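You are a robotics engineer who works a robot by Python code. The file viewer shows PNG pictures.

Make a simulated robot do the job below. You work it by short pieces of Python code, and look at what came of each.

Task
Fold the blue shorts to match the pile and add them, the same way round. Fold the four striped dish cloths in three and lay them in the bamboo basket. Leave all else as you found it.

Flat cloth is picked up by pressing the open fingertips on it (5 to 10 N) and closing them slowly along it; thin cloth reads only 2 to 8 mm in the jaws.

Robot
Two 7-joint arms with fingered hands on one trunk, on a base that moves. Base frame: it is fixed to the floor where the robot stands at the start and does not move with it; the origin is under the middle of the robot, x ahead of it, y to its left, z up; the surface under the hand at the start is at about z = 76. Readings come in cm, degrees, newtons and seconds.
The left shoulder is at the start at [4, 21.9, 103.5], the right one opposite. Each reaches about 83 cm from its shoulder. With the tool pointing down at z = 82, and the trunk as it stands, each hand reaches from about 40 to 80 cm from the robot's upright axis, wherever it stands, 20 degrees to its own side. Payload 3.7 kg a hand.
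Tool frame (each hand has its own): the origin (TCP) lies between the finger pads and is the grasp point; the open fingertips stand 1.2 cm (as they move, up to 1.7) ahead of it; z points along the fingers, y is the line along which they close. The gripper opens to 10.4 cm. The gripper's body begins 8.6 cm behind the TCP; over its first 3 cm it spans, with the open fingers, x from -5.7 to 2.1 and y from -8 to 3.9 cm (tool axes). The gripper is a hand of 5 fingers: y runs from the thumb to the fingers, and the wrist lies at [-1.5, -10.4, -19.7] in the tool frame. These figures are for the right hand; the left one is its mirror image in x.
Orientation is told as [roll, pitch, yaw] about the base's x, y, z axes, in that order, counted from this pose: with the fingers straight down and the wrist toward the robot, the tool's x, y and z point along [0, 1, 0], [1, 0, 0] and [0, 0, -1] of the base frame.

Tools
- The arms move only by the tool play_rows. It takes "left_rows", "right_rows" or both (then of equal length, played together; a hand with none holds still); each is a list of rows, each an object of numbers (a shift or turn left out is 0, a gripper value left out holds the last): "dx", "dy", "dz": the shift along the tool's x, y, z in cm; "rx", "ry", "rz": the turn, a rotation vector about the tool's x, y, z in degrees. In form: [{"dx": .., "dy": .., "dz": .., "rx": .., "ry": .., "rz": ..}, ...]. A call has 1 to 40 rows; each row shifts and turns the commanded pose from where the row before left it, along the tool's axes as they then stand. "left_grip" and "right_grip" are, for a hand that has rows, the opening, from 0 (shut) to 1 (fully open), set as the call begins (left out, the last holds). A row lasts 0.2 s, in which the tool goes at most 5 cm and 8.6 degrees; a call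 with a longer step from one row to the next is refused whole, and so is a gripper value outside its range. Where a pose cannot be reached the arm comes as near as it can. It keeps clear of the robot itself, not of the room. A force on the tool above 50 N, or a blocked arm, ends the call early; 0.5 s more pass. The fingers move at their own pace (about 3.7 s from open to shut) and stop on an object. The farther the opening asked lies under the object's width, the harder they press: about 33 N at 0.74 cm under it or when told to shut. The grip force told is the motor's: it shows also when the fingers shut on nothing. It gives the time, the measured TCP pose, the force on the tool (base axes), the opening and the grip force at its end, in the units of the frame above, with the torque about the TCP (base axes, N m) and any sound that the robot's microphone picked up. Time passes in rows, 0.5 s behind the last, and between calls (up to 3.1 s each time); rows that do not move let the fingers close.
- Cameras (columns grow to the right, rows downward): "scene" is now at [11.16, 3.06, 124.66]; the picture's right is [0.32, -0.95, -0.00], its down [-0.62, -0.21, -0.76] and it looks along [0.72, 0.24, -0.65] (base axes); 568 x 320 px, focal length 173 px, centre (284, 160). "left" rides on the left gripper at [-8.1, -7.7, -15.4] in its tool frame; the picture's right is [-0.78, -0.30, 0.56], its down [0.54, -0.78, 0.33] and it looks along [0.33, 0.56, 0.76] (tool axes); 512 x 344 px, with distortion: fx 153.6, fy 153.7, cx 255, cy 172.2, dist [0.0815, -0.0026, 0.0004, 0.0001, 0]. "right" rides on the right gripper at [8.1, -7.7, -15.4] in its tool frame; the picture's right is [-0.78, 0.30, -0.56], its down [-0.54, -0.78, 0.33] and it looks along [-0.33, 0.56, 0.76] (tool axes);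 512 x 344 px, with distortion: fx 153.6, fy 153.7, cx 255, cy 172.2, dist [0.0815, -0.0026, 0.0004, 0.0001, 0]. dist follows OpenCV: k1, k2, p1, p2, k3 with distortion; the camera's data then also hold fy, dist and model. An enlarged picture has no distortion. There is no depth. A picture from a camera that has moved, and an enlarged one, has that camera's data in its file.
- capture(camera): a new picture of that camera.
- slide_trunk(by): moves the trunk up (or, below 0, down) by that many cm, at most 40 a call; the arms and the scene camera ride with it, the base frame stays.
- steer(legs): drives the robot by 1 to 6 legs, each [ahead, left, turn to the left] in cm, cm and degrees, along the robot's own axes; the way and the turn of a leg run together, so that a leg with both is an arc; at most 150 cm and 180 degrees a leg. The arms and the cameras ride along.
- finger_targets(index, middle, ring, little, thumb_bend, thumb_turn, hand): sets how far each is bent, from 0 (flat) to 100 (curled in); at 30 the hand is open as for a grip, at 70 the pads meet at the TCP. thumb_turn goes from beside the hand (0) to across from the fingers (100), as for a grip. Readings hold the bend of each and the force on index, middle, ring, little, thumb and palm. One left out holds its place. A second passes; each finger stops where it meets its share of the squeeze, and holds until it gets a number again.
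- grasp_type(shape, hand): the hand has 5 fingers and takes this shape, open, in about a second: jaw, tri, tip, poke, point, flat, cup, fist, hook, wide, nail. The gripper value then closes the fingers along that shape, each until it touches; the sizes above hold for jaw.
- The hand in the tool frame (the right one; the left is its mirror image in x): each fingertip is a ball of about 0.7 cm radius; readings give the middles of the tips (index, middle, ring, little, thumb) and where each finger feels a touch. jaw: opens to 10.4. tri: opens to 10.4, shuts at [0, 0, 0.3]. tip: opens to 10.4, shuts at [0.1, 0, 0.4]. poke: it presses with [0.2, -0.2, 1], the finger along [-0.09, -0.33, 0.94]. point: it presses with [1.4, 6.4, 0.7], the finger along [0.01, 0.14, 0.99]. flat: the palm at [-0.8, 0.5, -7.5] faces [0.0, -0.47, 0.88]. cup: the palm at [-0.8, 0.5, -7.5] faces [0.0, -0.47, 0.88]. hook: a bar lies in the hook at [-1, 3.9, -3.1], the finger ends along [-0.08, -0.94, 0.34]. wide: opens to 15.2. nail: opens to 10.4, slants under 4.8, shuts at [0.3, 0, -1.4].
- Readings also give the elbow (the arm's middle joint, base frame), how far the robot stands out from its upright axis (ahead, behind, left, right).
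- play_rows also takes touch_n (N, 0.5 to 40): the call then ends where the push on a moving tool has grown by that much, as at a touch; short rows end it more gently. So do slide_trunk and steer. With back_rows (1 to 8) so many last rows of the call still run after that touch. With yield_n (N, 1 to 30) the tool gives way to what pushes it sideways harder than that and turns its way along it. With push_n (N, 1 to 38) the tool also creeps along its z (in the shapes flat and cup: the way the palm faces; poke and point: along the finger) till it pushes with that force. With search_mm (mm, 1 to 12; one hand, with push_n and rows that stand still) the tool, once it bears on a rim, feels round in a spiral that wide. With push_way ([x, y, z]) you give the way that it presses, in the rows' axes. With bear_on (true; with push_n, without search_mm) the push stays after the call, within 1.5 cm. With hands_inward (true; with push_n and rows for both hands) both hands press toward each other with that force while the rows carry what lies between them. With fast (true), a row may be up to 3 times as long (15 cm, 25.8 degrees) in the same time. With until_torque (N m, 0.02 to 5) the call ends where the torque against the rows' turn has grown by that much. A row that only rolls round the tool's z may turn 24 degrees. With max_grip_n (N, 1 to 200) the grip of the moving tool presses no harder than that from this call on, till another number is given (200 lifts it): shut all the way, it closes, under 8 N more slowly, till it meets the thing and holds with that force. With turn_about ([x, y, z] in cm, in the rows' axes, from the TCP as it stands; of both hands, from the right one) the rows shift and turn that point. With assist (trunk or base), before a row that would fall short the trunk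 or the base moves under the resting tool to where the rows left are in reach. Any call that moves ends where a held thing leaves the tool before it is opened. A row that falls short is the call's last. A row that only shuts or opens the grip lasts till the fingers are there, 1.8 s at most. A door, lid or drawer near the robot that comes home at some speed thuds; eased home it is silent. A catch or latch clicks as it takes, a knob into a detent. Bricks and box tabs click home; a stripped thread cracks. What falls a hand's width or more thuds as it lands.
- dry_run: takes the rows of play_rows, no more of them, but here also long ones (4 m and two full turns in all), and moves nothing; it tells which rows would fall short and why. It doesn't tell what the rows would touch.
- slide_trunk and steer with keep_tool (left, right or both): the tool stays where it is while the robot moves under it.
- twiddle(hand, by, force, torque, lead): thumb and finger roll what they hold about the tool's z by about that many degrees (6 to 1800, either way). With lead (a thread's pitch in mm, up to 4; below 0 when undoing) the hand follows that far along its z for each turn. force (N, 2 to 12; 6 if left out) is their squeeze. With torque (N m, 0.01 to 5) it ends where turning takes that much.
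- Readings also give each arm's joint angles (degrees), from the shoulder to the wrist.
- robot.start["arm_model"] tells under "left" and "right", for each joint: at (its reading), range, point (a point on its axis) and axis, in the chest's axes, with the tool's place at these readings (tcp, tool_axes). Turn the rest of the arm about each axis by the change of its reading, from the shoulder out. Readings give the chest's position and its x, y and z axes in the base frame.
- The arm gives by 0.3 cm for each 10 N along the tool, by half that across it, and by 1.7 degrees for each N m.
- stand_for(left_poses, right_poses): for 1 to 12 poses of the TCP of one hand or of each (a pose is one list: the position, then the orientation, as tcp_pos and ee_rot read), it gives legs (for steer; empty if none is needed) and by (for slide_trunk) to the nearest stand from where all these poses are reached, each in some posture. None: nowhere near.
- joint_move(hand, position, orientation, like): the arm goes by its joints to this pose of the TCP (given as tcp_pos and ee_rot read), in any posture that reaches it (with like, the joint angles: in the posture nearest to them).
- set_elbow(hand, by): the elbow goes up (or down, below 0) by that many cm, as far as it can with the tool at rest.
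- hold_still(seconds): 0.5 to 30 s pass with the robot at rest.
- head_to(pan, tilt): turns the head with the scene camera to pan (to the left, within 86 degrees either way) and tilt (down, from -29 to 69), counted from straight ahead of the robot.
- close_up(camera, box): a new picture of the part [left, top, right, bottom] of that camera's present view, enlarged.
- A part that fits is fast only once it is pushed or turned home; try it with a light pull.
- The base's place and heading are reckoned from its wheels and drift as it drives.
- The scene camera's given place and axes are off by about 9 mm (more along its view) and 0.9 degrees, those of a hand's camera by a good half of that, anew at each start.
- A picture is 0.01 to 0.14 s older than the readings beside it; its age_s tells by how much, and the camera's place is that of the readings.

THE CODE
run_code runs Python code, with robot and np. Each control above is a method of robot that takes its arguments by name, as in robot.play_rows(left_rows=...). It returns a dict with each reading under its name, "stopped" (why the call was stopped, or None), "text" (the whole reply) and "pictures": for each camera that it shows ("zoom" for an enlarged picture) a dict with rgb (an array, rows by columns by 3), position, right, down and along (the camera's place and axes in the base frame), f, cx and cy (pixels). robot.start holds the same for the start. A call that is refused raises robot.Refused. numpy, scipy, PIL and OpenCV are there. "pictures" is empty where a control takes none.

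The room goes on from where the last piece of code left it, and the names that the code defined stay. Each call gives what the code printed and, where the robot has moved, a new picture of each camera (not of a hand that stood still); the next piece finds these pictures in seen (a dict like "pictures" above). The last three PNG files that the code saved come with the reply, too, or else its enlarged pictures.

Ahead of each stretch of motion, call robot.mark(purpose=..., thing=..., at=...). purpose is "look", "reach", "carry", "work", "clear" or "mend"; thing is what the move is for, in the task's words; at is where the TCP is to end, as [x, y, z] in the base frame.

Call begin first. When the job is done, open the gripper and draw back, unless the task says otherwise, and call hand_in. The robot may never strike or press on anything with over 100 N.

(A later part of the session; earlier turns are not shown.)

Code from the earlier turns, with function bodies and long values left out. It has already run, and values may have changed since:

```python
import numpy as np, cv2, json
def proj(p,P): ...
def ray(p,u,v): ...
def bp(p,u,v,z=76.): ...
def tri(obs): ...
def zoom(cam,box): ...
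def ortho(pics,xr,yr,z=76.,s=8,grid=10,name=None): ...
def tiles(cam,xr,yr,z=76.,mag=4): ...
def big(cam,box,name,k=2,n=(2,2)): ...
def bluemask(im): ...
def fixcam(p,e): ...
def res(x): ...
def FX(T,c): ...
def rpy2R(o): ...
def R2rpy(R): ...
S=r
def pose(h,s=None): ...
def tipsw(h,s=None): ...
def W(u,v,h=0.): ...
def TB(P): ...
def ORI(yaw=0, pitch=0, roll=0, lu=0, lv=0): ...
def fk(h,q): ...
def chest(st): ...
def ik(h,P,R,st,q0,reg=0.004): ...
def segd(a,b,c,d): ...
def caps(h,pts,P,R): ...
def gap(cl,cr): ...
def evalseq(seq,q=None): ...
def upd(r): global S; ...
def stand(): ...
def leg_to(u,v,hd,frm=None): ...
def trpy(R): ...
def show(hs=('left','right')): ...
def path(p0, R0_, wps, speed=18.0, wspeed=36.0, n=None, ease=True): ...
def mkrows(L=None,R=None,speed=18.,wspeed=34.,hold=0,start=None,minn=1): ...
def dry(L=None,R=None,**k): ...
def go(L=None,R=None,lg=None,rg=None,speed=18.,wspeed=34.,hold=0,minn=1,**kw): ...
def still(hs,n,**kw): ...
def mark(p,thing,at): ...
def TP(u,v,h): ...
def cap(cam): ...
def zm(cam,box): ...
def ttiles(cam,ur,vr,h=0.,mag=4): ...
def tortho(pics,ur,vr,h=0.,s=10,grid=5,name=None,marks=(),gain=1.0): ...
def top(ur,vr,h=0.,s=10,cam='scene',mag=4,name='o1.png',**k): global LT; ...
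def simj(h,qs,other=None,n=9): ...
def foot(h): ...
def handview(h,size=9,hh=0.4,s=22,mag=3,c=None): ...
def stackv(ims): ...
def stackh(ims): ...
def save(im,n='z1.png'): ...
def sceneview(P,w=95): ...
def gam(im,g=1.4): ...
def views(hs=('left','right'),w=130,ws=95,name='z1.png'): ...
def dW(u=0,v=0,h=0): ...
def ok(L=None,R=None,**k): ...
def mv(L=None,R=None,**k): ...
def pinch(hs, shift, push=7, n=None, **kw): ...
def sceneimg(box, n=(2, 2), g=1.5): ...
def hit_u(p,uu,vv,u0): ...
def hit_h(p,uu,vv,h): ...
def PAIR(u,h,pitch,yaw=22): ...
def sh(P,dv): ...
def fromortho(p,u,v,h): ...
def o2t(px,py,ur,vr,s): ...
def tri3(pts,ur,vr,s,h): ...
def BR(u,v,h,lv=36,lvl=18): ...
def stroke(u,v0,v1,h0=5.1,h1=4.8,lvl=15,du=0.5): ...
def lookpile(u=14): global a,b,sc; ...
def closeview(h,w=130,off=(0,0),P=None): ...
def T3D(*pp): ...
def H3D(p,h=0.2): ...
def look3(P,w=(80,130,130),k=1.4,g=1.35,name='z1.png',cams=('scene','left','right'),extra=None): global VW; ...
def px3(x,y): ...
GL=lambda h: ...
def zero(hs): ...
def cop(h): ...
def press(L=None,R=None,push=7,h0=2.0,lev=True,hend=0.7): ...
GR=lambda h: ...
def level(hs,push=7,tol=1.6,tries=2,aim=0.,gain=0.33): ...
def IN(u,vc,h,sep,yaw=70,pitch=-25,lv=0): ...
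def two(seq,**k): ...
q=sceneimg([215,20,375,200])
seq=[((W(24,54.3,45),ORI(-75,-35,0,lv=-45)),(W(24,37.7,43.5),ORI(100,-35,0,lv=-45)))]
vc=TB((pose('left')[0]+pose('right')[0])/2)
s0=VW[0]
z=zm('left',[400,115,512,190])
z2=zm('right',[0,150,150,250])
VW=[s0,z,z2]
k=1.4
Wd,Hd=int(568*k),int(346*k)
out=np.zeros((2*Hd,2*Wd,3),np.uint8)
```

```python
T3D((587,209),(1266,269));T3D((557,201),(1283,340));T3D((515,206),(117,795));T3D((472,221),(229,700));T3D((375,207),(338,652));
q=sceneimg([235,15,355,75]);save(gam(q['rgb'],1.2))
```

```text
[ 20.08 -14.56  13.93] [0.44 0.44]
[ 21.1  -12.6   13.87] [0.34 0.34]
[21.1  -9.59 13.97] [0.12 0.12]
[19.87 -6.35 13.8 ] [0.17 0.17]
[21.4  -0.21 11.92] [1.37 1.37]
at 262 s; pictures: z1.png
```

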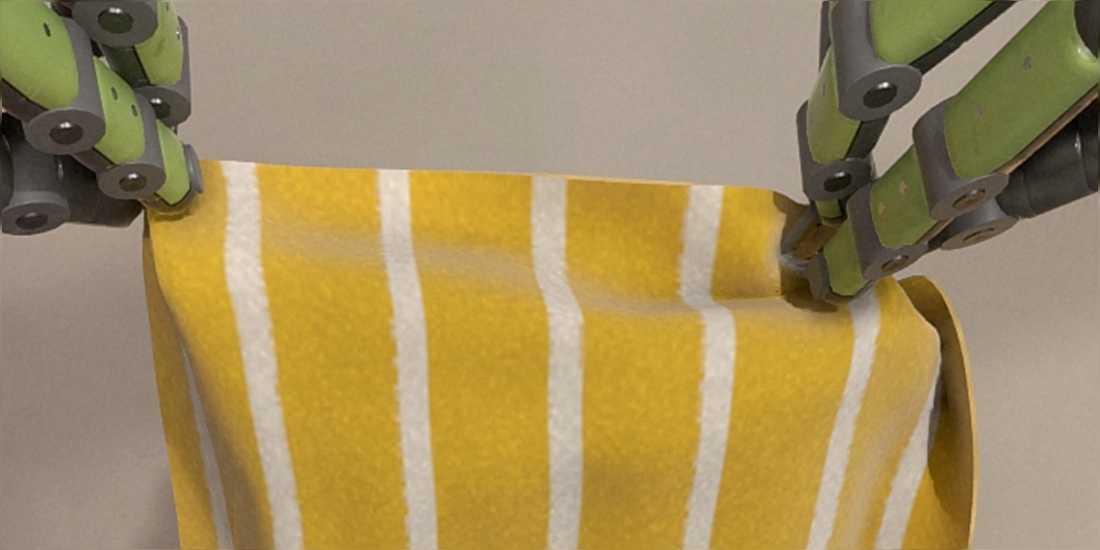

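```python
vc=-1.0;sep=16.6
def YP(u,h,lv,pitch=-32,yl=-78,yr=98): return (W(u,vc+sep/2,h+0.7),ORI(yl,pitch,0,lv=lv)),(W(u,vc-sep/2,h),ORI(yr,pitch,0,lv=lv))
seq=[YP(36,36,-45),YP(40,30.5,-45),YP(34,29,-45),YP(28,27,-45),YP(20,19.5,-40),YP(12,11,-32)]
evalseq([(stand(),*s_) for s_ in seq])
mark('work','yellow striped dish cloth, lay flat and fold the first third',W(23,-9,3))
two(seq,speed=11);show()
top((0,45),(-25,25),h=0.1,s=16,gain=1.2,mag=5);
```

```text
(np.float64(-31.1), np.float64(0.3), np.float64(0.2), 114.69)  l e=0.0/0 q=[ 70  23 -34  63 107 -58 -94] el=[ 1 34 30] r e=0.0/0 q=[  84   17  -37   36  107  -84 -111] el=[  3 -30  37] gap 11.8
(np.float64(-31.1), np.float64(0.3), np.float64(0.2), 114.69)  l e=0.0/0 q=[  70   16  -32   45  109  -62 -109] el=[ 2 30 30] r e=1.0/1 q=[  90    9  -37    8  107  -85 -131] el=[  4 -25  40] gap 11.8
(np.float64(-31.1), np.float64(0.3), np.float64(0.2), 114.69)  l e=0.0/0 q=[ 58  25 -32  71 106 -55 -97] el=[-2 35 25] r e=0.0/0 q=[  72   23  -36   52  108  -78 -110] el=[  2 -33  31] gap 11.8
(np.float64(-31.1), np.float64(0.3), np.float64(0.2), 114.69)  l e=0.0/0 q=[ 48  32 -31  90 103 -50 -89] el=[-6 38 21] r e=0.0/0 q=[  60   31  -35   76  108  -73 -101] el=[ -2 -37  26] gap 11.8
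(np.float64(-31.1), np.float64(0.3), np.float64(0.2), 114.69)  l e=0.0/0 q=[ 32  39 -30 106 101 -43 -86] el=[-13  41  18] r e=0.0/0 q=[ 43  40 -33  95 108 -66 -96] el=[ -9 -41  21] gap 11.8
(np.float64(-31.1), np.float64(0.3), np.float64(0.2), 114.69)  l e=0.0/0 q=[ 15  44 -31 114 101 -37 -87] el=[-20  44  16] r e=0.0/0 q=[ 27  45 -33 105 109 -59 -96] el=[-15 -43  18] gap 11.8
DRY: right hand would fall short: row 12 (row 12: the arm is stretched; short by 1.5 cm and 0.0 degrees; another posture of the arm reaches the last pose; with assist the robot looks for a place from which the rows are in reach)
Traceback (most recent call last):
  File "code79", line 7, in <module>
    two(seq,speed=11);show()
    ~~~^^^^^^^^^^^^^^
  File "code75", line 10, in two
    def two(seq,**k): return mv([s[0] for s in seq],[s[1] for s in seq],**k)
                             ~~^^^^^^^^^^^^^^^^^^^^^^^^^^^^^^^^^^^^^^^^^^^^^
  File "code36", line 10, in mv
    if not ok(L,R,**{a:b for a,b in k.items() if a in('speed','wspeed')}): raise RuntimeError('not in reach; nothing moved')
                                                                           ^^^^^^^^^^^^^^^^^^^^^^^^^^^^^^^^^^^^^^^^^^^^^^^^^
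RuntimeError: not in reach; nothing moved
at 262 s; pictures: scene
```

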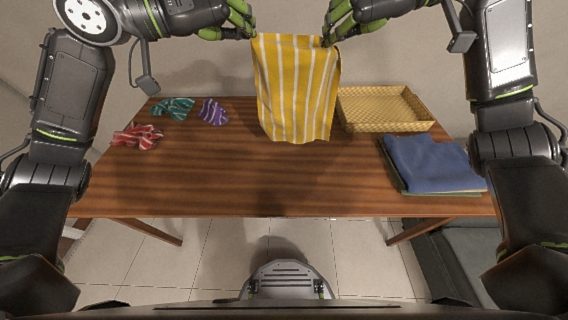

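```python
seq=[YP(32,36,-45),YP(36,30.5,-45),YP(30,29,-45),YP(24,27,-45),YP(16,19.5,-40),YP(8.5,11,-30)]
mark('work','yellow striped dish cloth, lay flat and fold the first third',W(19,-9,3))
two(seq,speed=11);show()
top((0,45),(-25,25),h=0.1,s=16,gain=1.2,mag=5);
```

```text
t 268.4 stand (np.float64(-31.1), np.float64(0.3), np.float64(0.2), 114.76)
L uvh [ 8.48  7.27 11.72] rpy [ 36. -33. -98.] F [0.2, -0.2, 0.0] w 0.0 g 32.5 ff [0.0, 0.0, 0.0, 0.0, 0.1, 0.0] q [ 14  52 -36 122 102 -29 -84] el [-21.  47.  19.]
R uvh [ 8.54 -9.41 10.97] rpy [-33. -24. 114.] F [0.7, 2.3, -0.6] w 0.0 g 33.1 ff [0.1, 0.0, 0.0, 0.0, 0.0, 0.1] q [ 20  49 -30 112 108 -58 -93] el [-18. -45.  19.]
at 268 s; pictures: scene, right, left, o1.png
```

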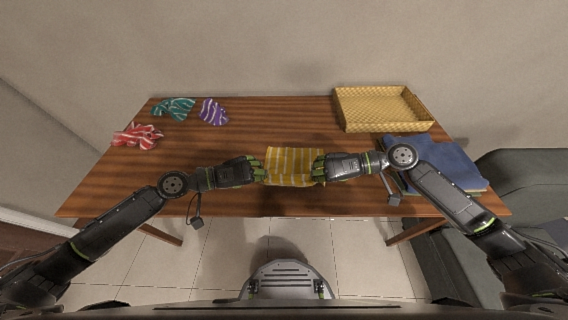

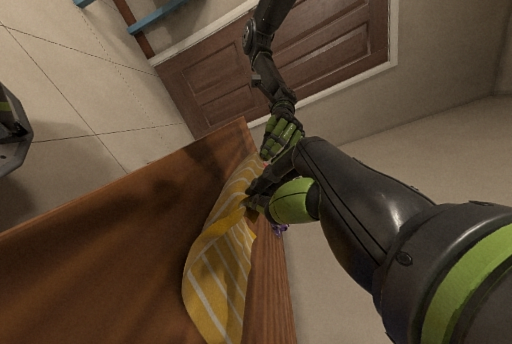

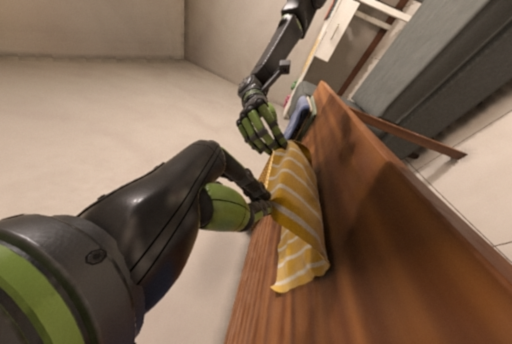

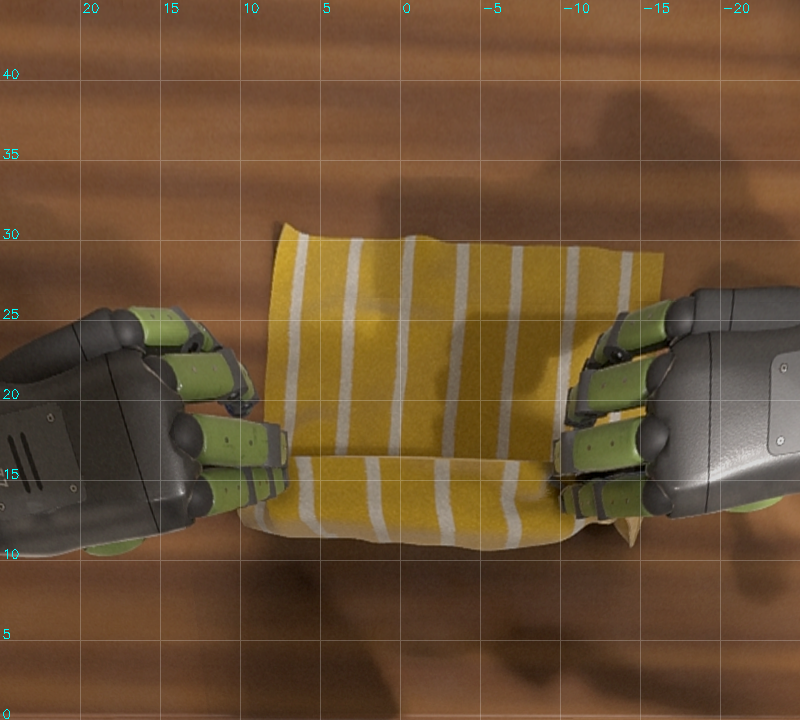

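```python
show()
top((-5,70),(-70,82),0.3,8,mag=3,name='o1.png')
top((-5,45),(-28,25),0.3,18,mag=5,name='o2.png')
q=sceneimg((200,90,380,240));save(gam(q['rgb']),'z1.png')
```

```text
t 268.4 stand (np.float64(-31.1), np.float64(0.3), np.float64(0.2), 114.76)
L uvh [ 8.48  7.27 11.72] rpy [ 36. -33. -98.] F [0.2, -0.2, 0.0] w 0.0 g 32.5 ff [0.0, 0.0, 0.0, 0.0, 0.1, 0.0] q [ 14  52 -36 122 102 -29 -84] el [-21.  47.  19.]
R uvh [ 8.54 -9.41 10.97] rpy [-33. -24. 114.] F [0.7, 2.3, -0.6] w 0.0 g 33.1 ff [0.1, 0.0, 0.0, 0.0, 0.0, 0.1] q [ 20  49 -30 112 108 -58 -93] el [-18. -45.  19.]
at 268 s; pictures: o1.png, o2.png, z1.png
```

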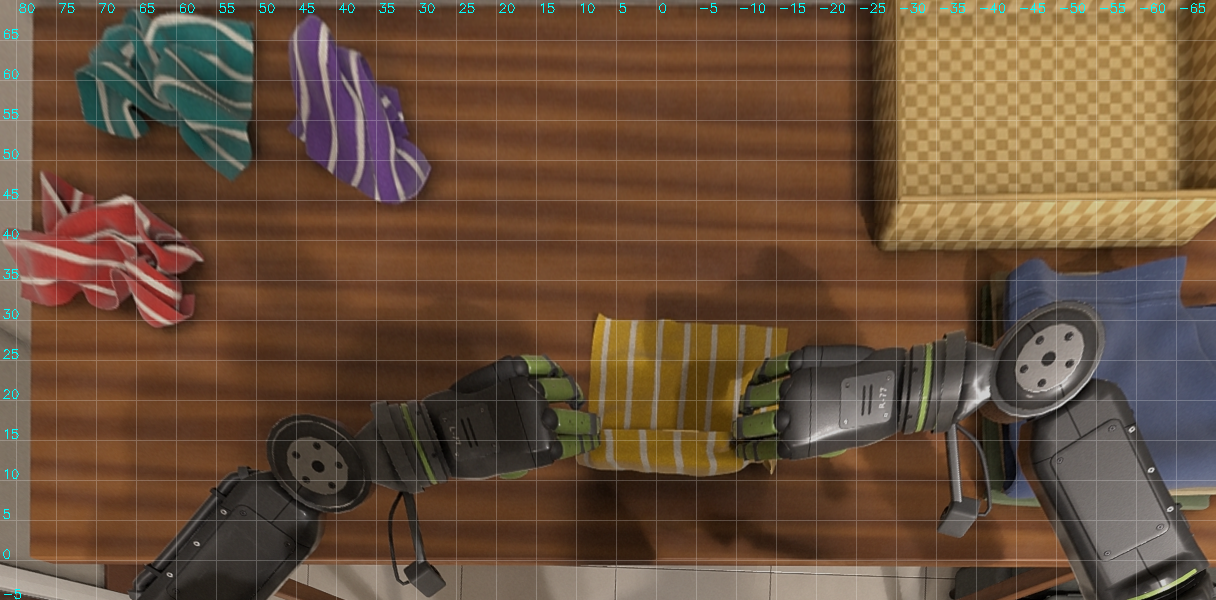

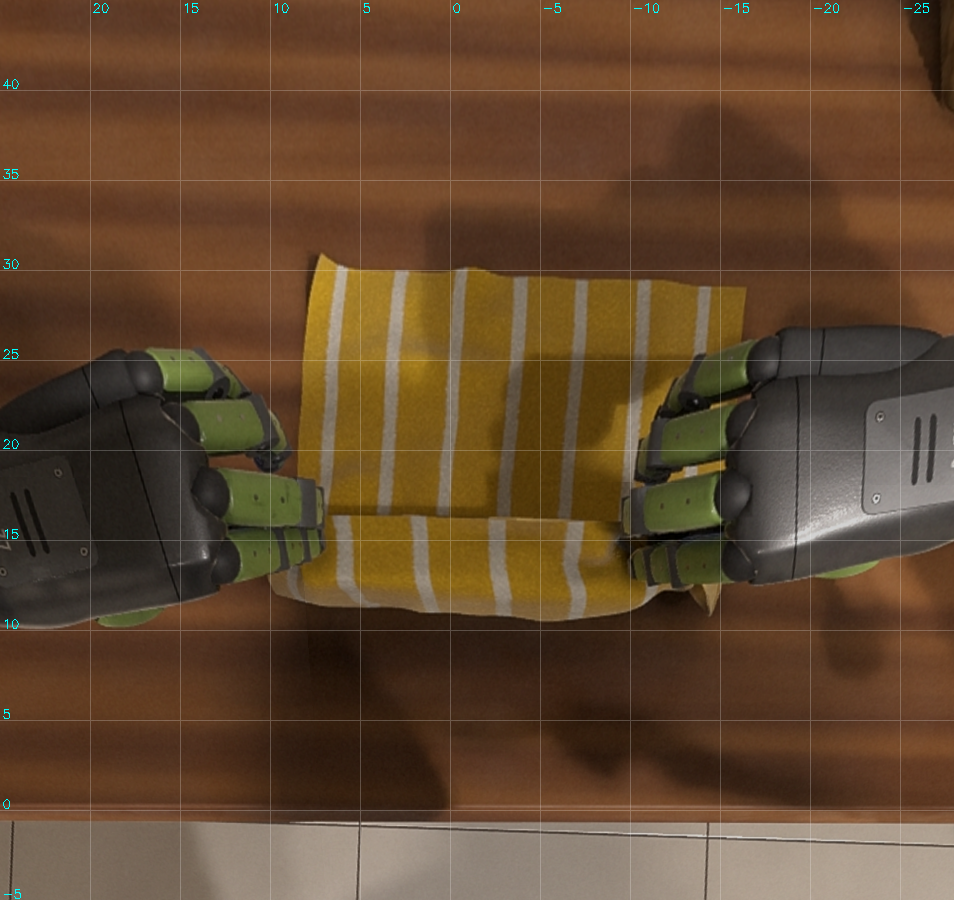

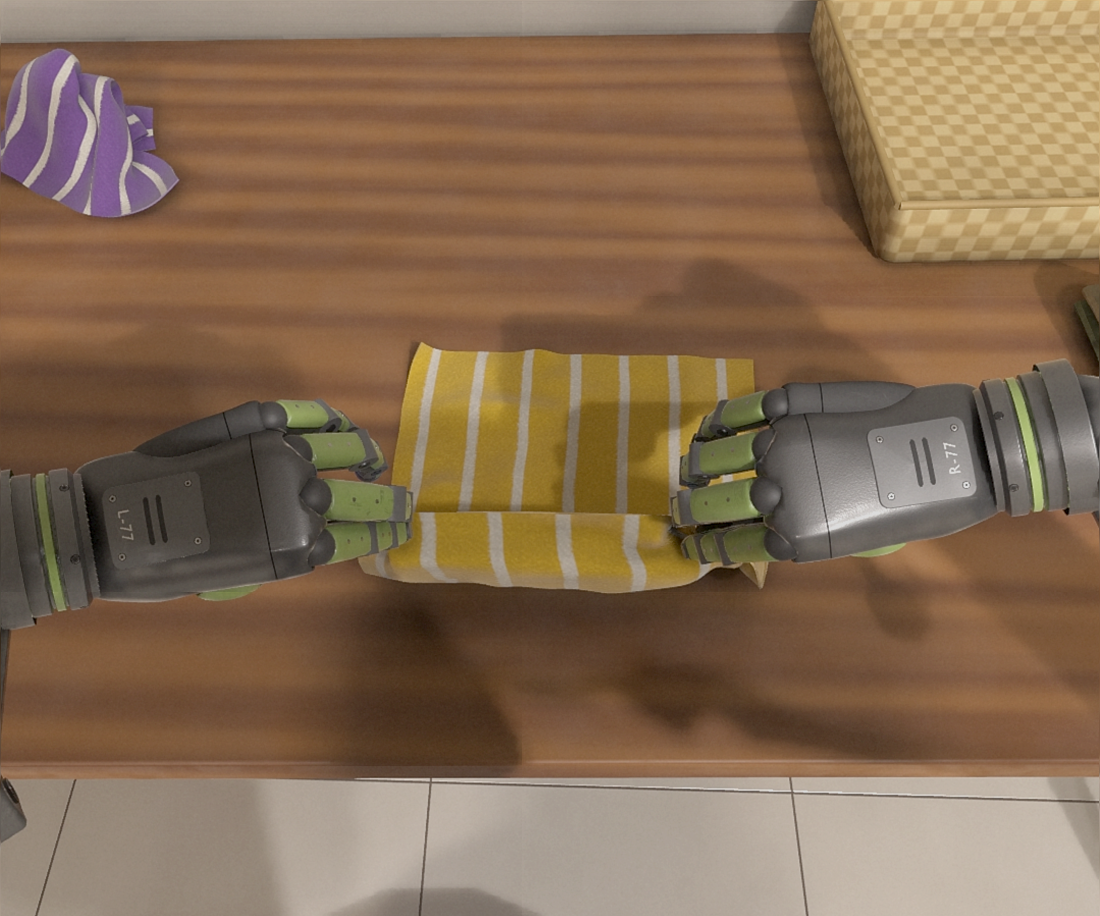

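```python
def YQ(u,h,lv,vl,vr,du=0.,pitch=-32,yl=-78,yr=98,dh=0.):
    return (W(u+du,vl,h+dh),ORI(yl,pitch,0,lv=lv)),(W(u-du,vr,h),ORI(yr,pitch,0,lv=lv))
seq=[YQ(12.8,7.2,-15,6.7,-10.0,0.2,dh=0.4),YQ(16.8,3.0,0,6.2,-10.5,0.4,pitch=-28)]
evalseq([(stand(),)+s for s in seq])
mark('work','yellow dish cloth: fold the near third',seq[-1][1][0])
two(seq,speed=10,hold=1)
show()
top((-2,38),(-24,16),0.5,20,mag=5,name='o2.png')
views()
```

```text
(np.float64(-31.1), np.float64(0.3), np.float64(0.2), 114.76)  l e=0.0/0 q=[ 24  43 -41 104 105 -40 -77] el=[-16  43  17] r e=0.0/0 q=[ 30  40 -35  90 112 -69 -91] el=[-13 -41  18] gap 11.9
(np.float64(-31.1), np.float64(0.3), np.float64(0.2), 114.76)  l e=0.0/0 q=[ 35  34 -46  84 105 -51 -68] el=[-11  39  17] r e=0.0/0 q=[ 41  30 -41  66 111 -79 -88] el=[ -8 -36  18] gap 11.6
t 270.9 stand (np.float64(-31.1), np.float64(0.3), np.float64(0.2), 114.75)
L uvh [17.26  6.21  3.02] rpy [  0. -28. -78.] F [-0.1, 0.1, 0.1] w 0.0 g 33.0 ff [0.0, 0.1, 0.0, 0.1, 0.0, 0.0] q [ 35  35 -47  86 104 -50 -68] el [-11.  39.  17.]
R uvh [ 16.49 -10.44   3.02] rpy [ -0. -28.  98.] F [-0.3, 2.3, -0.4] w 0.0 g 32.5 ff [0.0, 0.0, 0.0, 0.0, 0.1, 0.0] q [ 40  32 -41  68 111 -79 -87] el [ -8. -37.  18.]
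at 271 s; pictures: scene, right, left, o2.png, z1.png
```

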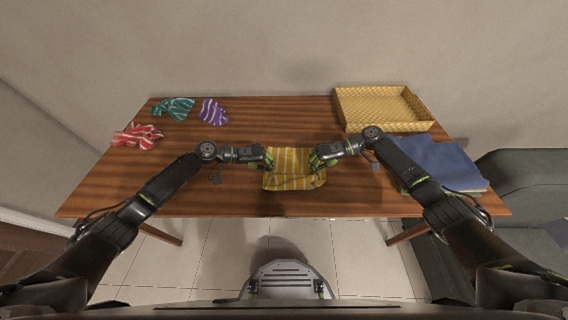

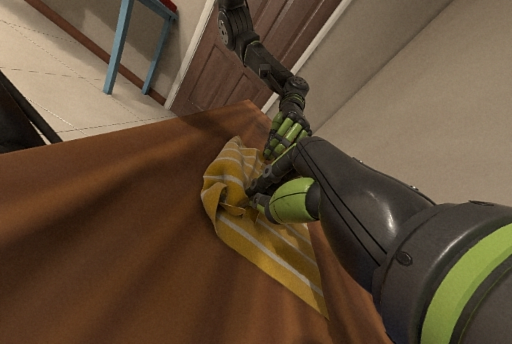

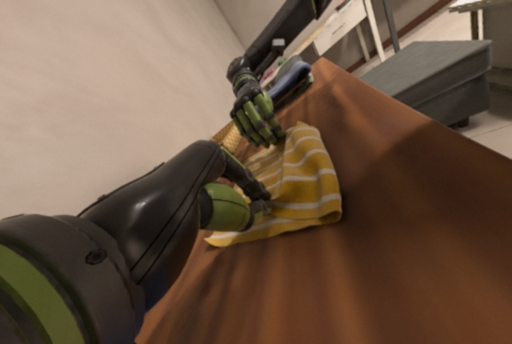

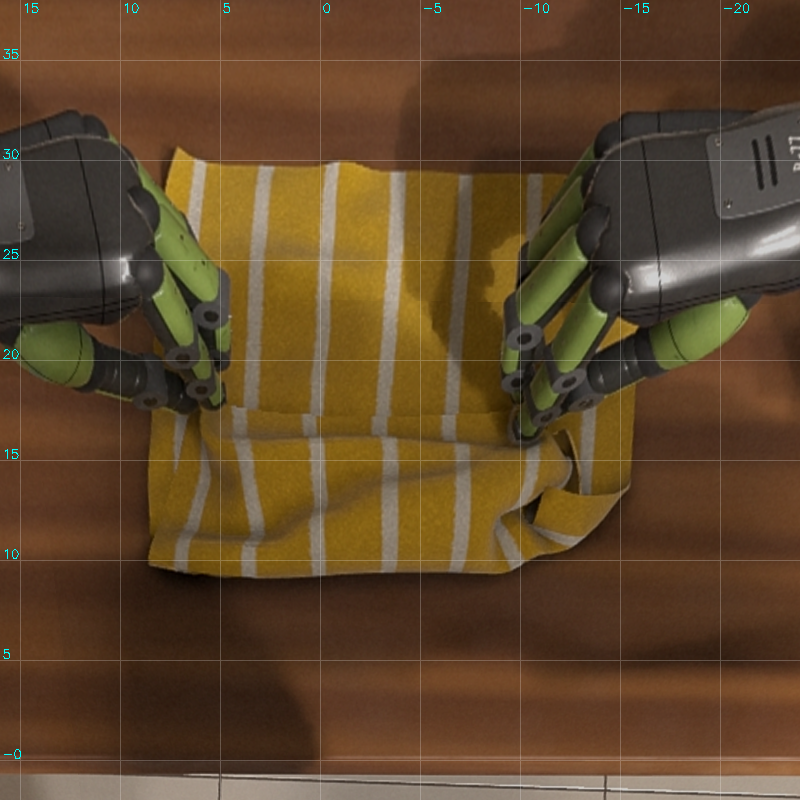

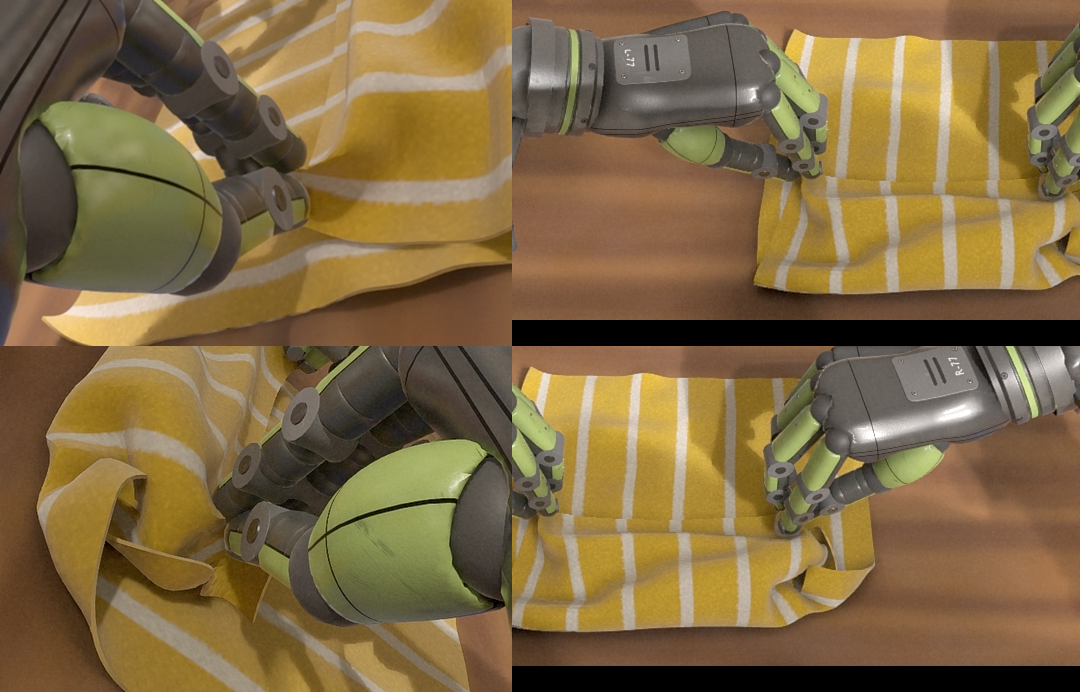

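```python
print([j['range'] for j in robot.start['arm_model']['right']['joints']] if 'joints' in robot.start['arm_model']['right'] else robot.start['arm_model']['right'])
for yr,pr,lv in [(98,10,-20),(98,20,-20),(85,10,-20),(70,10,-20),(98,0,-30),(110,10,-25)]:
    print(yr,pr,lv);evalseq([(stand(),(W(15.5,5,7),ORI(-78,-32,0,lv=-15)),(W(15,-11.5,7),ORI(yr,pr,0,lv=lv)))])
look3(W(14,-12,1.5),w=(50,60,110))
```

```text
{'at': [80.14, 43.06, -55.89, 114.77, -120.99, 101.09, -121.66], 'range': [[-66.0, 170.0], [-23.0, 147.0], [-147.0, 147.0], [2.0, 144.0], [-164.0, 164.0], [-115.0, 115.0], [-172.0, 172.0]], 'point': [[3.81, -15.08, 0.06], [3.81, -21.94, 0.06], [10.67, -28.43, -1.12], [27.96, -42.38, -2.96], [32.53, -35.29, 1.57], [38.32, -18.66, 10.87], [41.68, -18.66, 6.52]], 'axis': [[0.0, -1.0, -0.0002], [-0.1696, 0.0002, -0.9855], [0.7201, -0.6827, -0.124], [-0.2369, -0.4099, 0.8808], [0.2904, 0.8353, 0.4668], [-0.6728, 0.5252, -0.5212], [0.6119, -0.001, -0.7909]], 'slides': [False, False, False, False, False, False, False], 'tcp': [49.01, -17.18, -8.72], 'tool_axes': [[0.0009, 1.0, -0.0006], [0.9999, -0.0009, 0.0127], [0.0127, -0.0006, -0.9999]]}
98 10 -20
(np.float64(-31.1), np.float64(0.3), np.float64(0.2), 114.75)  l e=0.0/0 q=[ 27  38 -41  98 103 -42 -77] el=[-14  41  16] r e=0.0/0 q=[ 41  36 -47 109  61 -78 -51] el=[ -9 -39  20] gap 10.3
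98 20 -20
(np.float64(-31.1), np.float64(0.3), np.float64(0.2), 114.75)  l e=0.0/0 q=[ 27  38 -41  98 103 -42 -77] el=[-14  41  16] r e=0.0/0 q=[ 45  33 -52 110  52 -85 -43] el=[ -7 -37  20] gap 9.7
85 10 -20
(np.float64(-31.1), np.float64(0.3), np.float64(0.2), 114.75)  l e=0.0/0 q=[ 27  38 -41  98 103 -42 -77] el=[-14  41  16] r e=0.0/0 q=[ 36  35 -41 112  54 -77 -40] el=[-10 -39  18] gap 10.6
70 10 -20
(np.float64(-31.1), np.float64(0.3), np.float64(0.2), 114.75)  l e=0.0/0 q=[ 27  38 -41  98 103 -42 -77] el=[-14  41  16] r e=0.0/0 q=[ 28  31 -34 115  44 -78 -28] el=[-13 -37  15] gap 10.9
98 0 -30
(np.float64(-31.1), np.float64(0.3), np.float64(0.2), 114.75)  l e=0.0/0 q=[ 27  38 -41  98 103 -42 -77] el=[-14  41  16] r e=0.0/0 q=[ 31  40 -38 113  63 -66 -62] el=[-13 -41  18] gap 10.7
110 10 -25
(np.float64(-31.1), np.float64(0.3), np.float64(0.2), 114.75)  l e=0.0/0 q=[ 27  38 -41  98 103 -42 -77] el=[-14  41  16] r e=0.0/0 q=[ 43  37 -49 110  61 -79 -61] el=[ -8 -39  20] gap 10.1
at 271 s; pictures: z1.png
```

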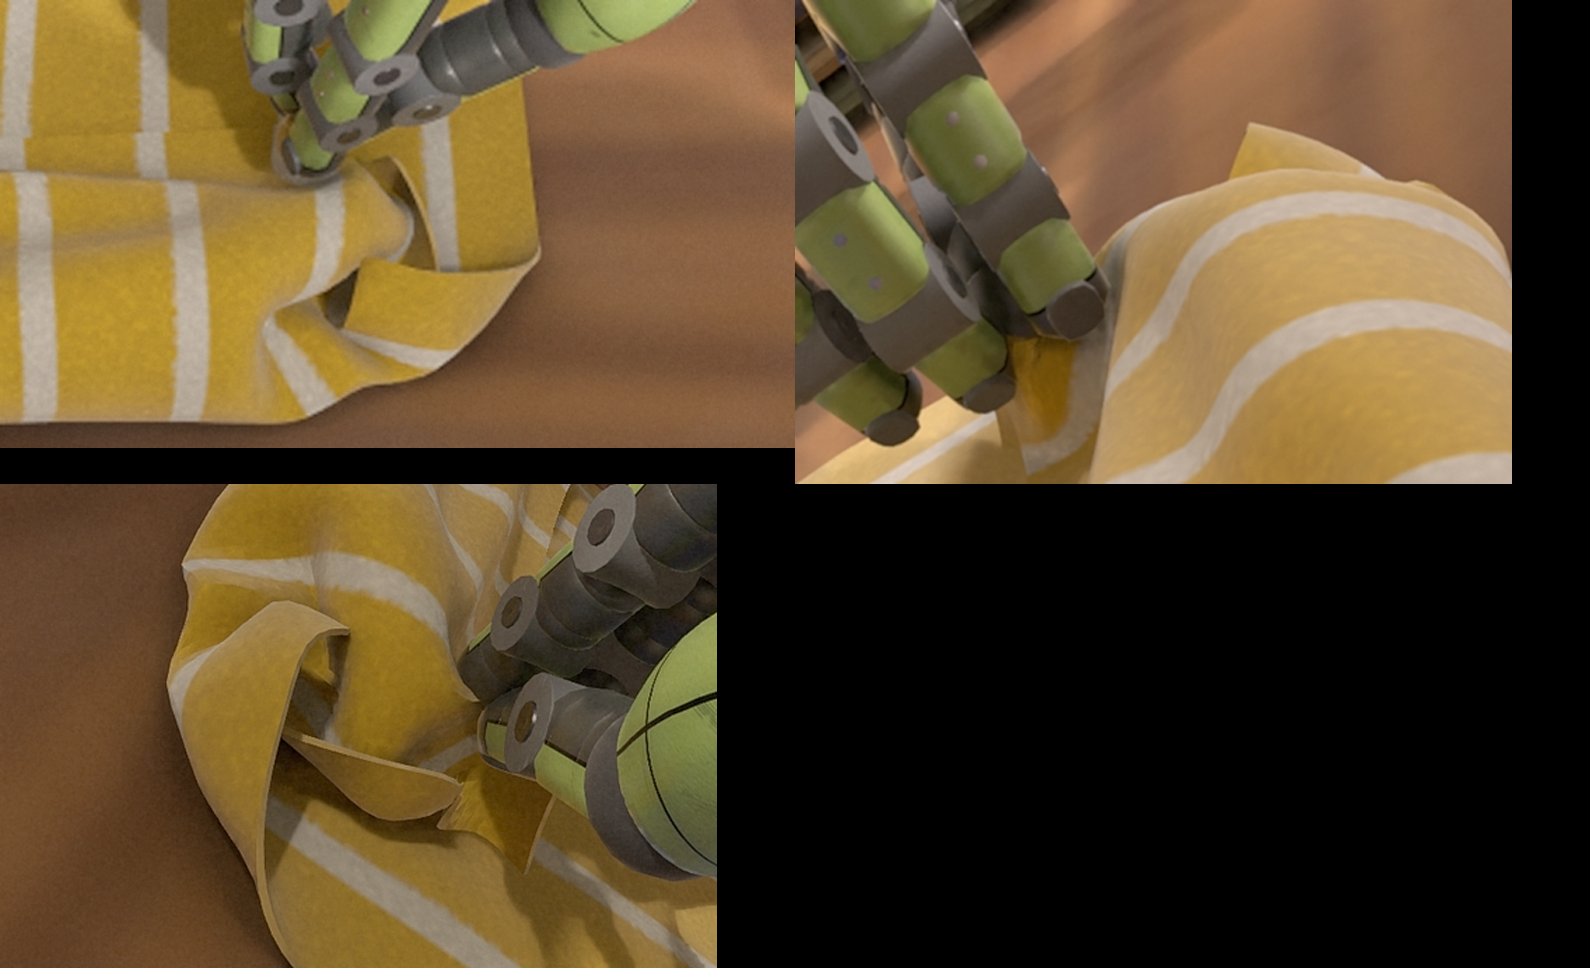

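```python
mark('mend','yellow dish cloth: free the turned-under corner',W(15.5,-11.3,7))
mv([(W(16,5.2,6.5),ORI(-78,-28,0,lv=-10))],[(W(15.5,-11.4,7),ORI(95,10,0,lv=-20))],speed=8,wspeed=30,hold=1)
show()
top((-2,38),(-24,16),0.5,20,mag=5,name='o2.png')
look3(W(13,-12,3.5),w=(70,90,150))
```

```text
t 273.1 stand (np.float64(-31.1), np.float64(0.3), np.float64(0.2), 114.69)
L uvh [16.   5.2  6.5] rpy [ 11. -29. -83.] F [0.0, -0.2, 0.1] w 0.0 g 33.0 ff [0.1, 0.0, 0.0, 0.0, 0.0, 0.0] q [ 33  39 -47  98  99 -42 -65] el [-12.  41.  18.]
R uvh [ 15.46 -11.43   7.04] rpy [-20.  11.  91.] F [1.4, -1.0, -0.5] w 0.0 g 33.1 ff [0.0, 0.1, 0.1, 0.1, 0.0, 0.1] q [ 48  42 -56 110  64 -70 -43] el [ -7. -41.  23.]
at 273 s; pictures: scene, right, left, o2.png, z1.png
```

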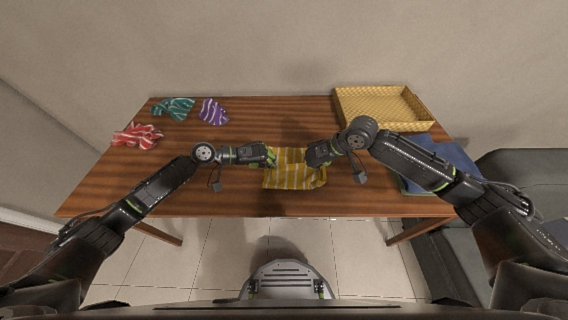

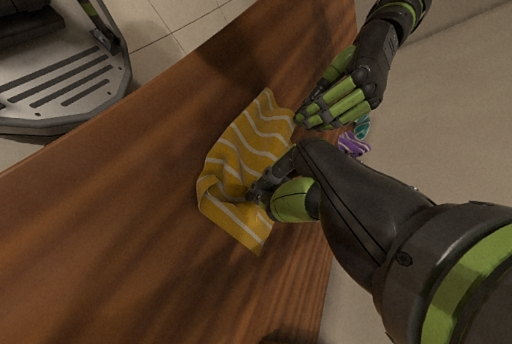

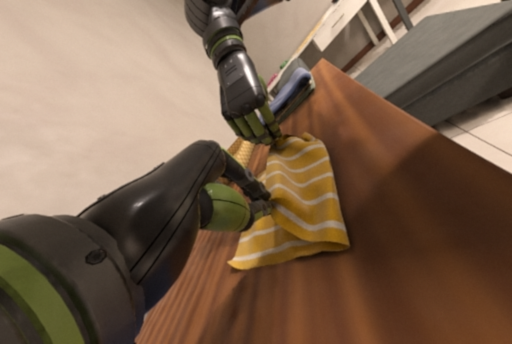

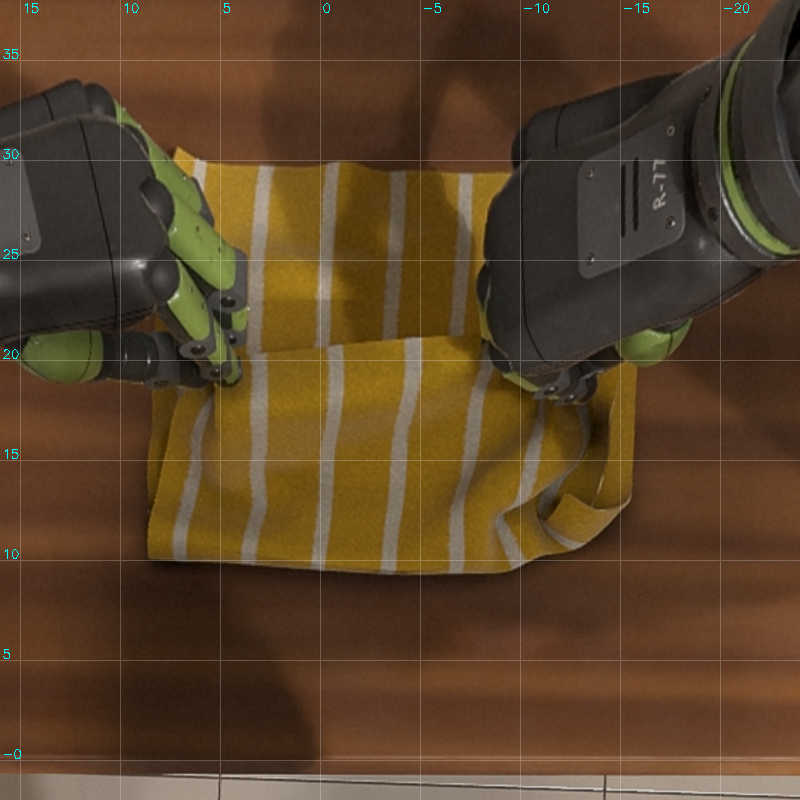

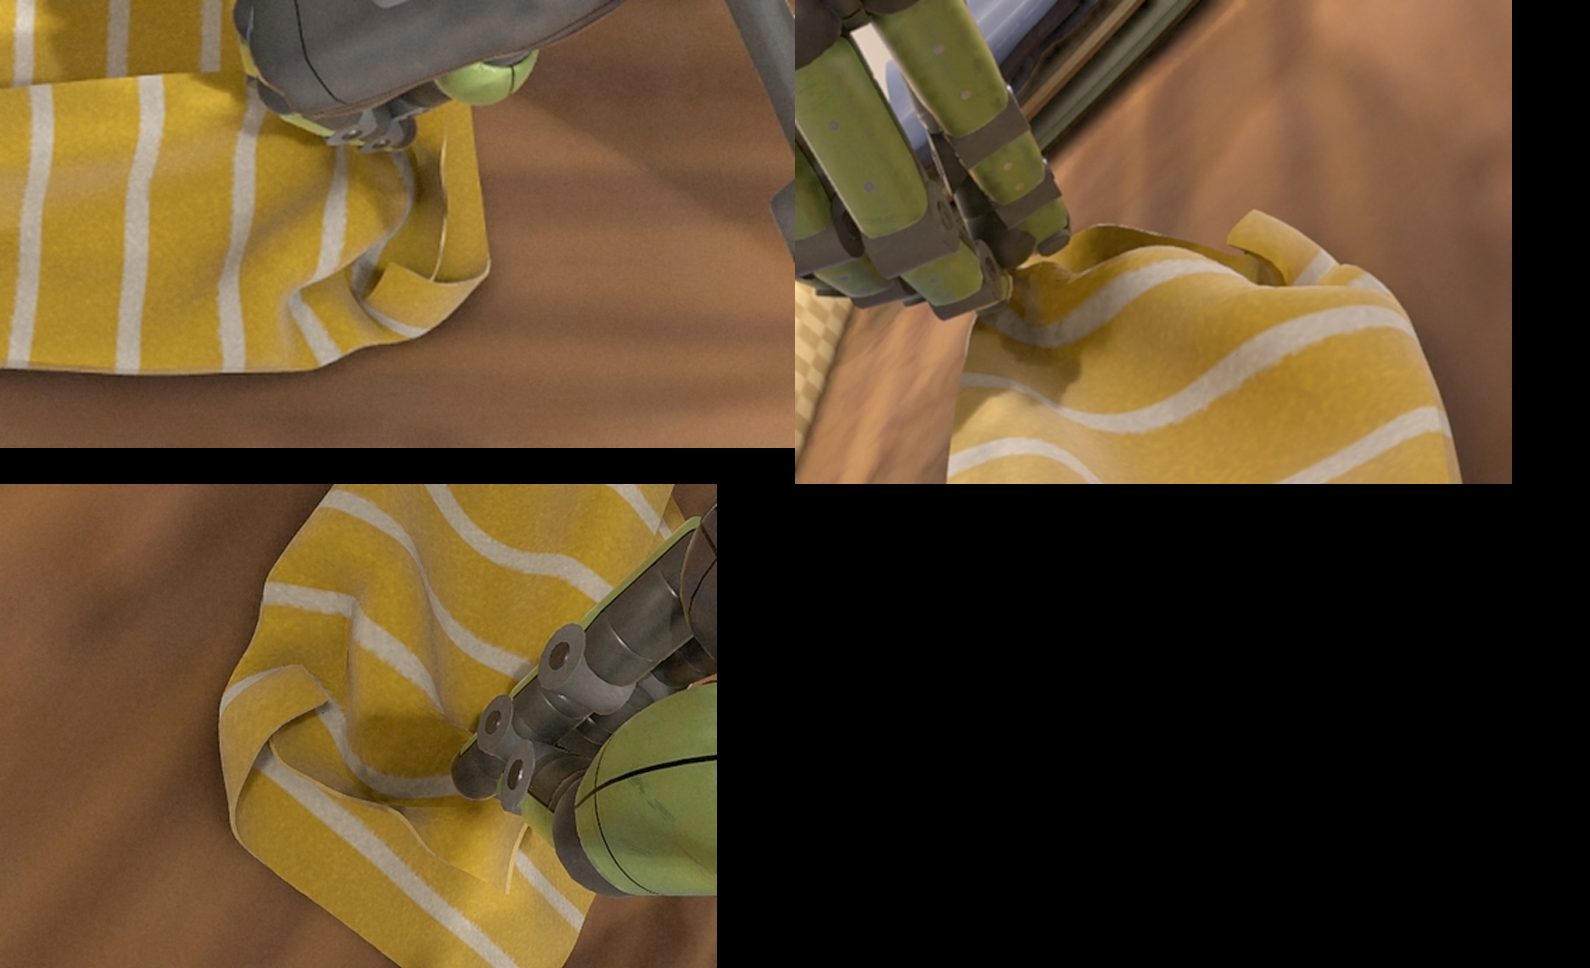

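```python
mark('work','yellow dish cloth: fold the near third',W(19,-11,3.4))
mv([(W(17.6,5.3,4.6),ORI(-78,-28,0,lv=-5)),(W(18.6,5.6,2.8),ORI(-78,-26,0,lv=0))],[(W(18.2,-11.3,5.6),ORI(95,10,0,lv=-18)),(W(19.2,-11.0,3.4),ORI(95,8,0,lv=-12))],speed=6,wspeed=30,hold=1)
show()
top((-2,38),(-24,16),0.5,20,mag=5,name='o2.png')
look3(W(14,-12,2.5),w=(70,90,150))
```

```text
t 274.8 stand (np.float64(-31.1), np.float64(0.3), np.float64(0.2), 114.69)
L uvh [18.6   5.58  2.71] rpy [ -0. -26. -78.] F [0.0, -0.2, 0.0] w 0.0 g 32.8 ff [0.1, 0.1, 0.0, 0.0, 0.0, 0.0] q [ 38  33 -49  82 103 -51 -66] el [-9. 38. 18.]
R uvh [ 19.13 -10.94   3.34] rpy [-12.   9.  93.] F [0.8, -1.0, -0.1] w 0.0 g 32.9 ff [0.0, 0.1, 0.1, 0.0, 0.0, 0.0] q [ 50  34 -57  91  72 -71 -54] el [ -5. -38.  22.]
at 275 s; pictures: scene, right, left, o2.png, z1.png
```

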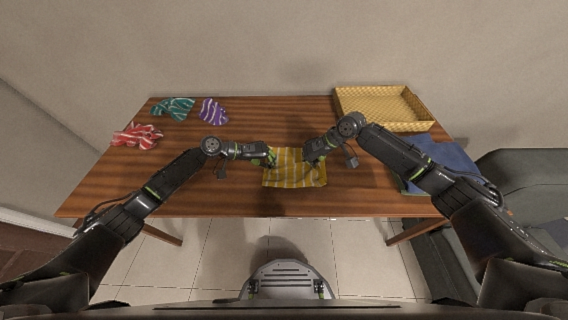

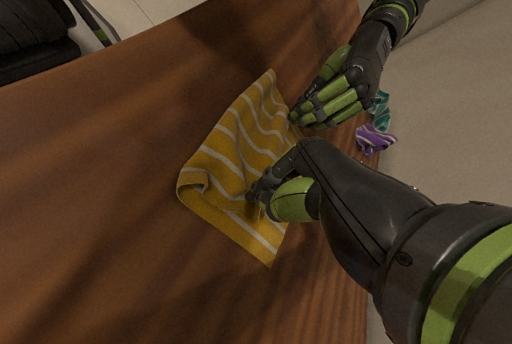

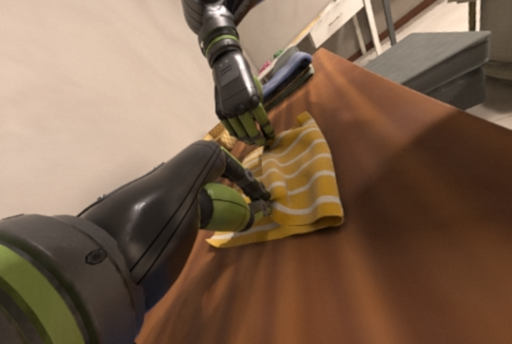

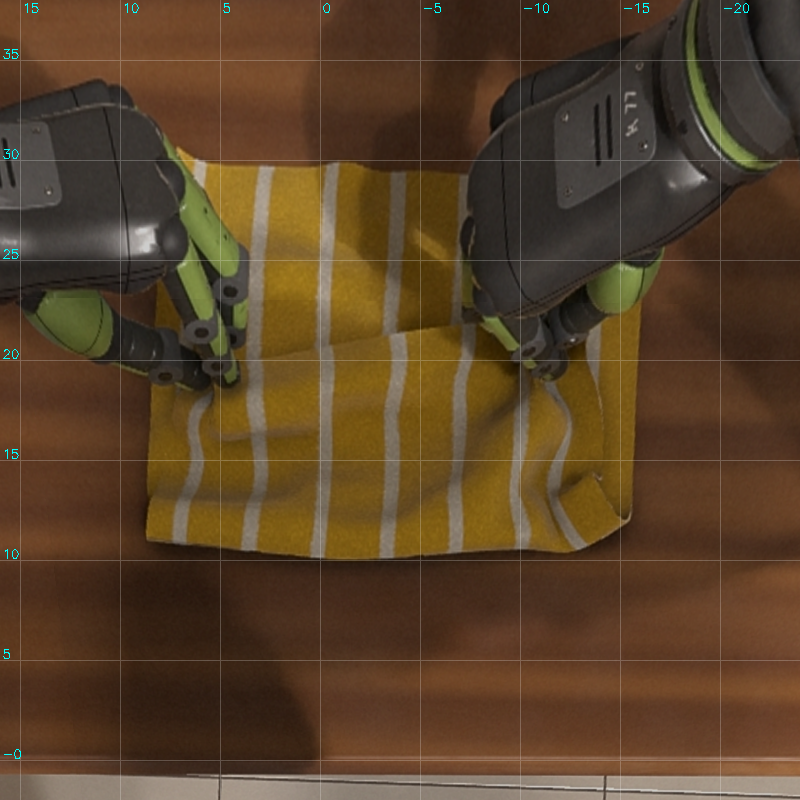

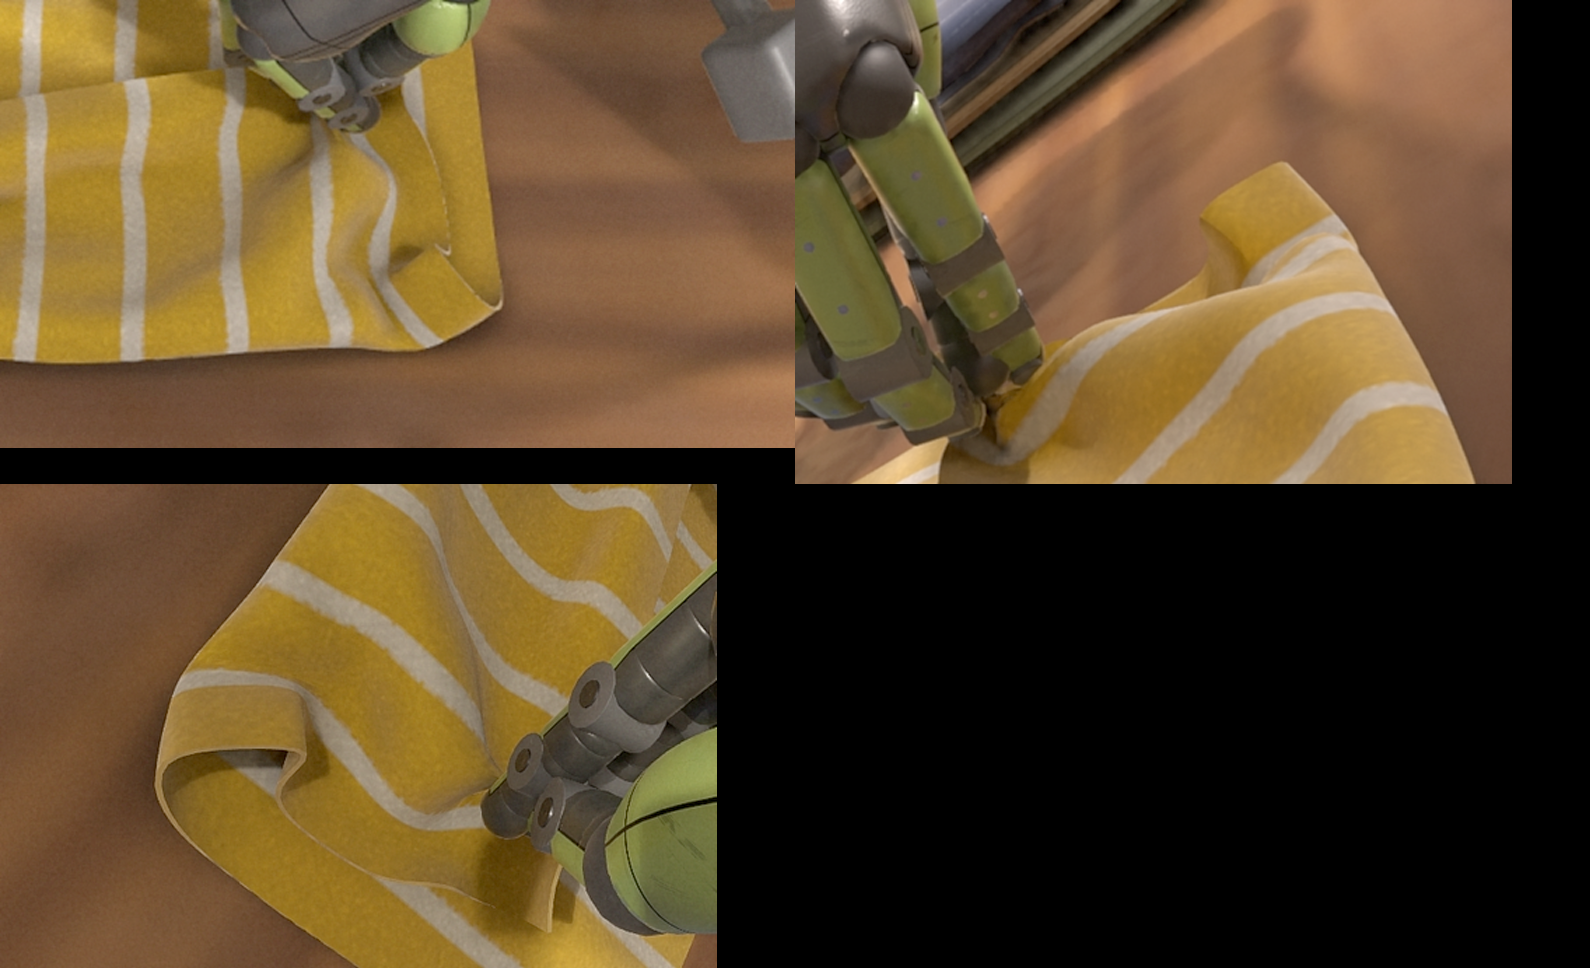

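```python
mark('work','yellow dish cloth: fold the near third',W(18.7,-11.1,2.2))
mv([(W(18.7,5.7,2.1),ORI(-78,-20,0,lv=0))],[(W(18.7,-11.1,2.2),ORI(95,5,0,lv=-8))],speed=5)
mark('clear','yellow dish cloth',W(18.7,-11.1,2.2))
still(('left','right'),4,left_grip=0.29,right_grip=0.29)
PL=lambda h:(W(27.4,5.9,h),ORI(-10,0));PR=lambda h:(W(26.6,-14.2,h),ORI(6,-0.5))
L=[(W(19,5.9,5.5),ORI(-76,-18,0)),(W(24,6.3,7),ORI(-40,-8)),PL(4.5)]
R=[(W(19,-11.5,5.5),ORI(90,3,0,lv=-6)),(W(23.5,-13.8,7),ORI(45,0)),PR(4.5)]
evalseq([(stand(),a,b) for a,b in zip(L,R)])
mark('reach','yellow dish cloth: far corners',PR(1.2)[0])
mv(L,R,wspeed=40)
show()
save(np.vstack([handview('left',8),handview('right',8)]),'o1.png')
top((-2,38),(-24,16),0.5,20,mag=5,name='o2.png');
```

```text
(np.float64(-31.1), np.float64(0.3), np.float64(0.2), 114.68)  l e=0.0/0 q=[ 45  34 -54  86  93 -52 -50] el=[-7 39 20] r e=0.0/0 q=[ 52  34 -54  86  81 -73 -54] el=[ -5 -38  22] gap 11.2
(np.float64(-31.1), np.float64(0.3), np.float64(0.2), 114.68)  l e=0.0/0 q=[ 44  26 -47  93  45 -61   5] el=[-6 35 18] r e=0.0/0 q=[ 47  35 -46  90  60 -67  -8] el=[ -7 -38  21] gap 13.6
(np.float64(-31.1), np.float64(0.3), np.float64(0.2), 114.68)  l e=0.0/0 q=[ 47  14 -48  82  22 -75  35] el=[-4 28 18] r e=0.0/0 q=[ 42  26 -43  90  25 -74  34] el=[ -7 -34  18] gap -0.2
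t 280.3 stand (np.float64(-31.1), np.float64(0.3), np.float64(0.2), 114.65)
L uvh [27.42  5.86  4.56] rpy [  0.   0. -10.] F [-0.1, 0.4, 0.3] w 3.14 g 0.1 ff [0.0, 0.1, 0.1, 0.0, 0.0, 0.1] q [ 52  18 -58  84  27 -73  42] el [-2. 31. 20.]
R uvh [ 26.61 -14.21   4.51] rpy [ 0. -0.  6.] F [0.1, -0.3, -0.1] w 3.05 g 0.0 ff [0.0, 0.0, 0.1, 0.1, 0.0, 0.0] q [ 45  30 -49  92  28 -73  39] el [ -6. -36.  19.]
at 281 s; pictures: scene, right, left, o1.png, o2.png
```

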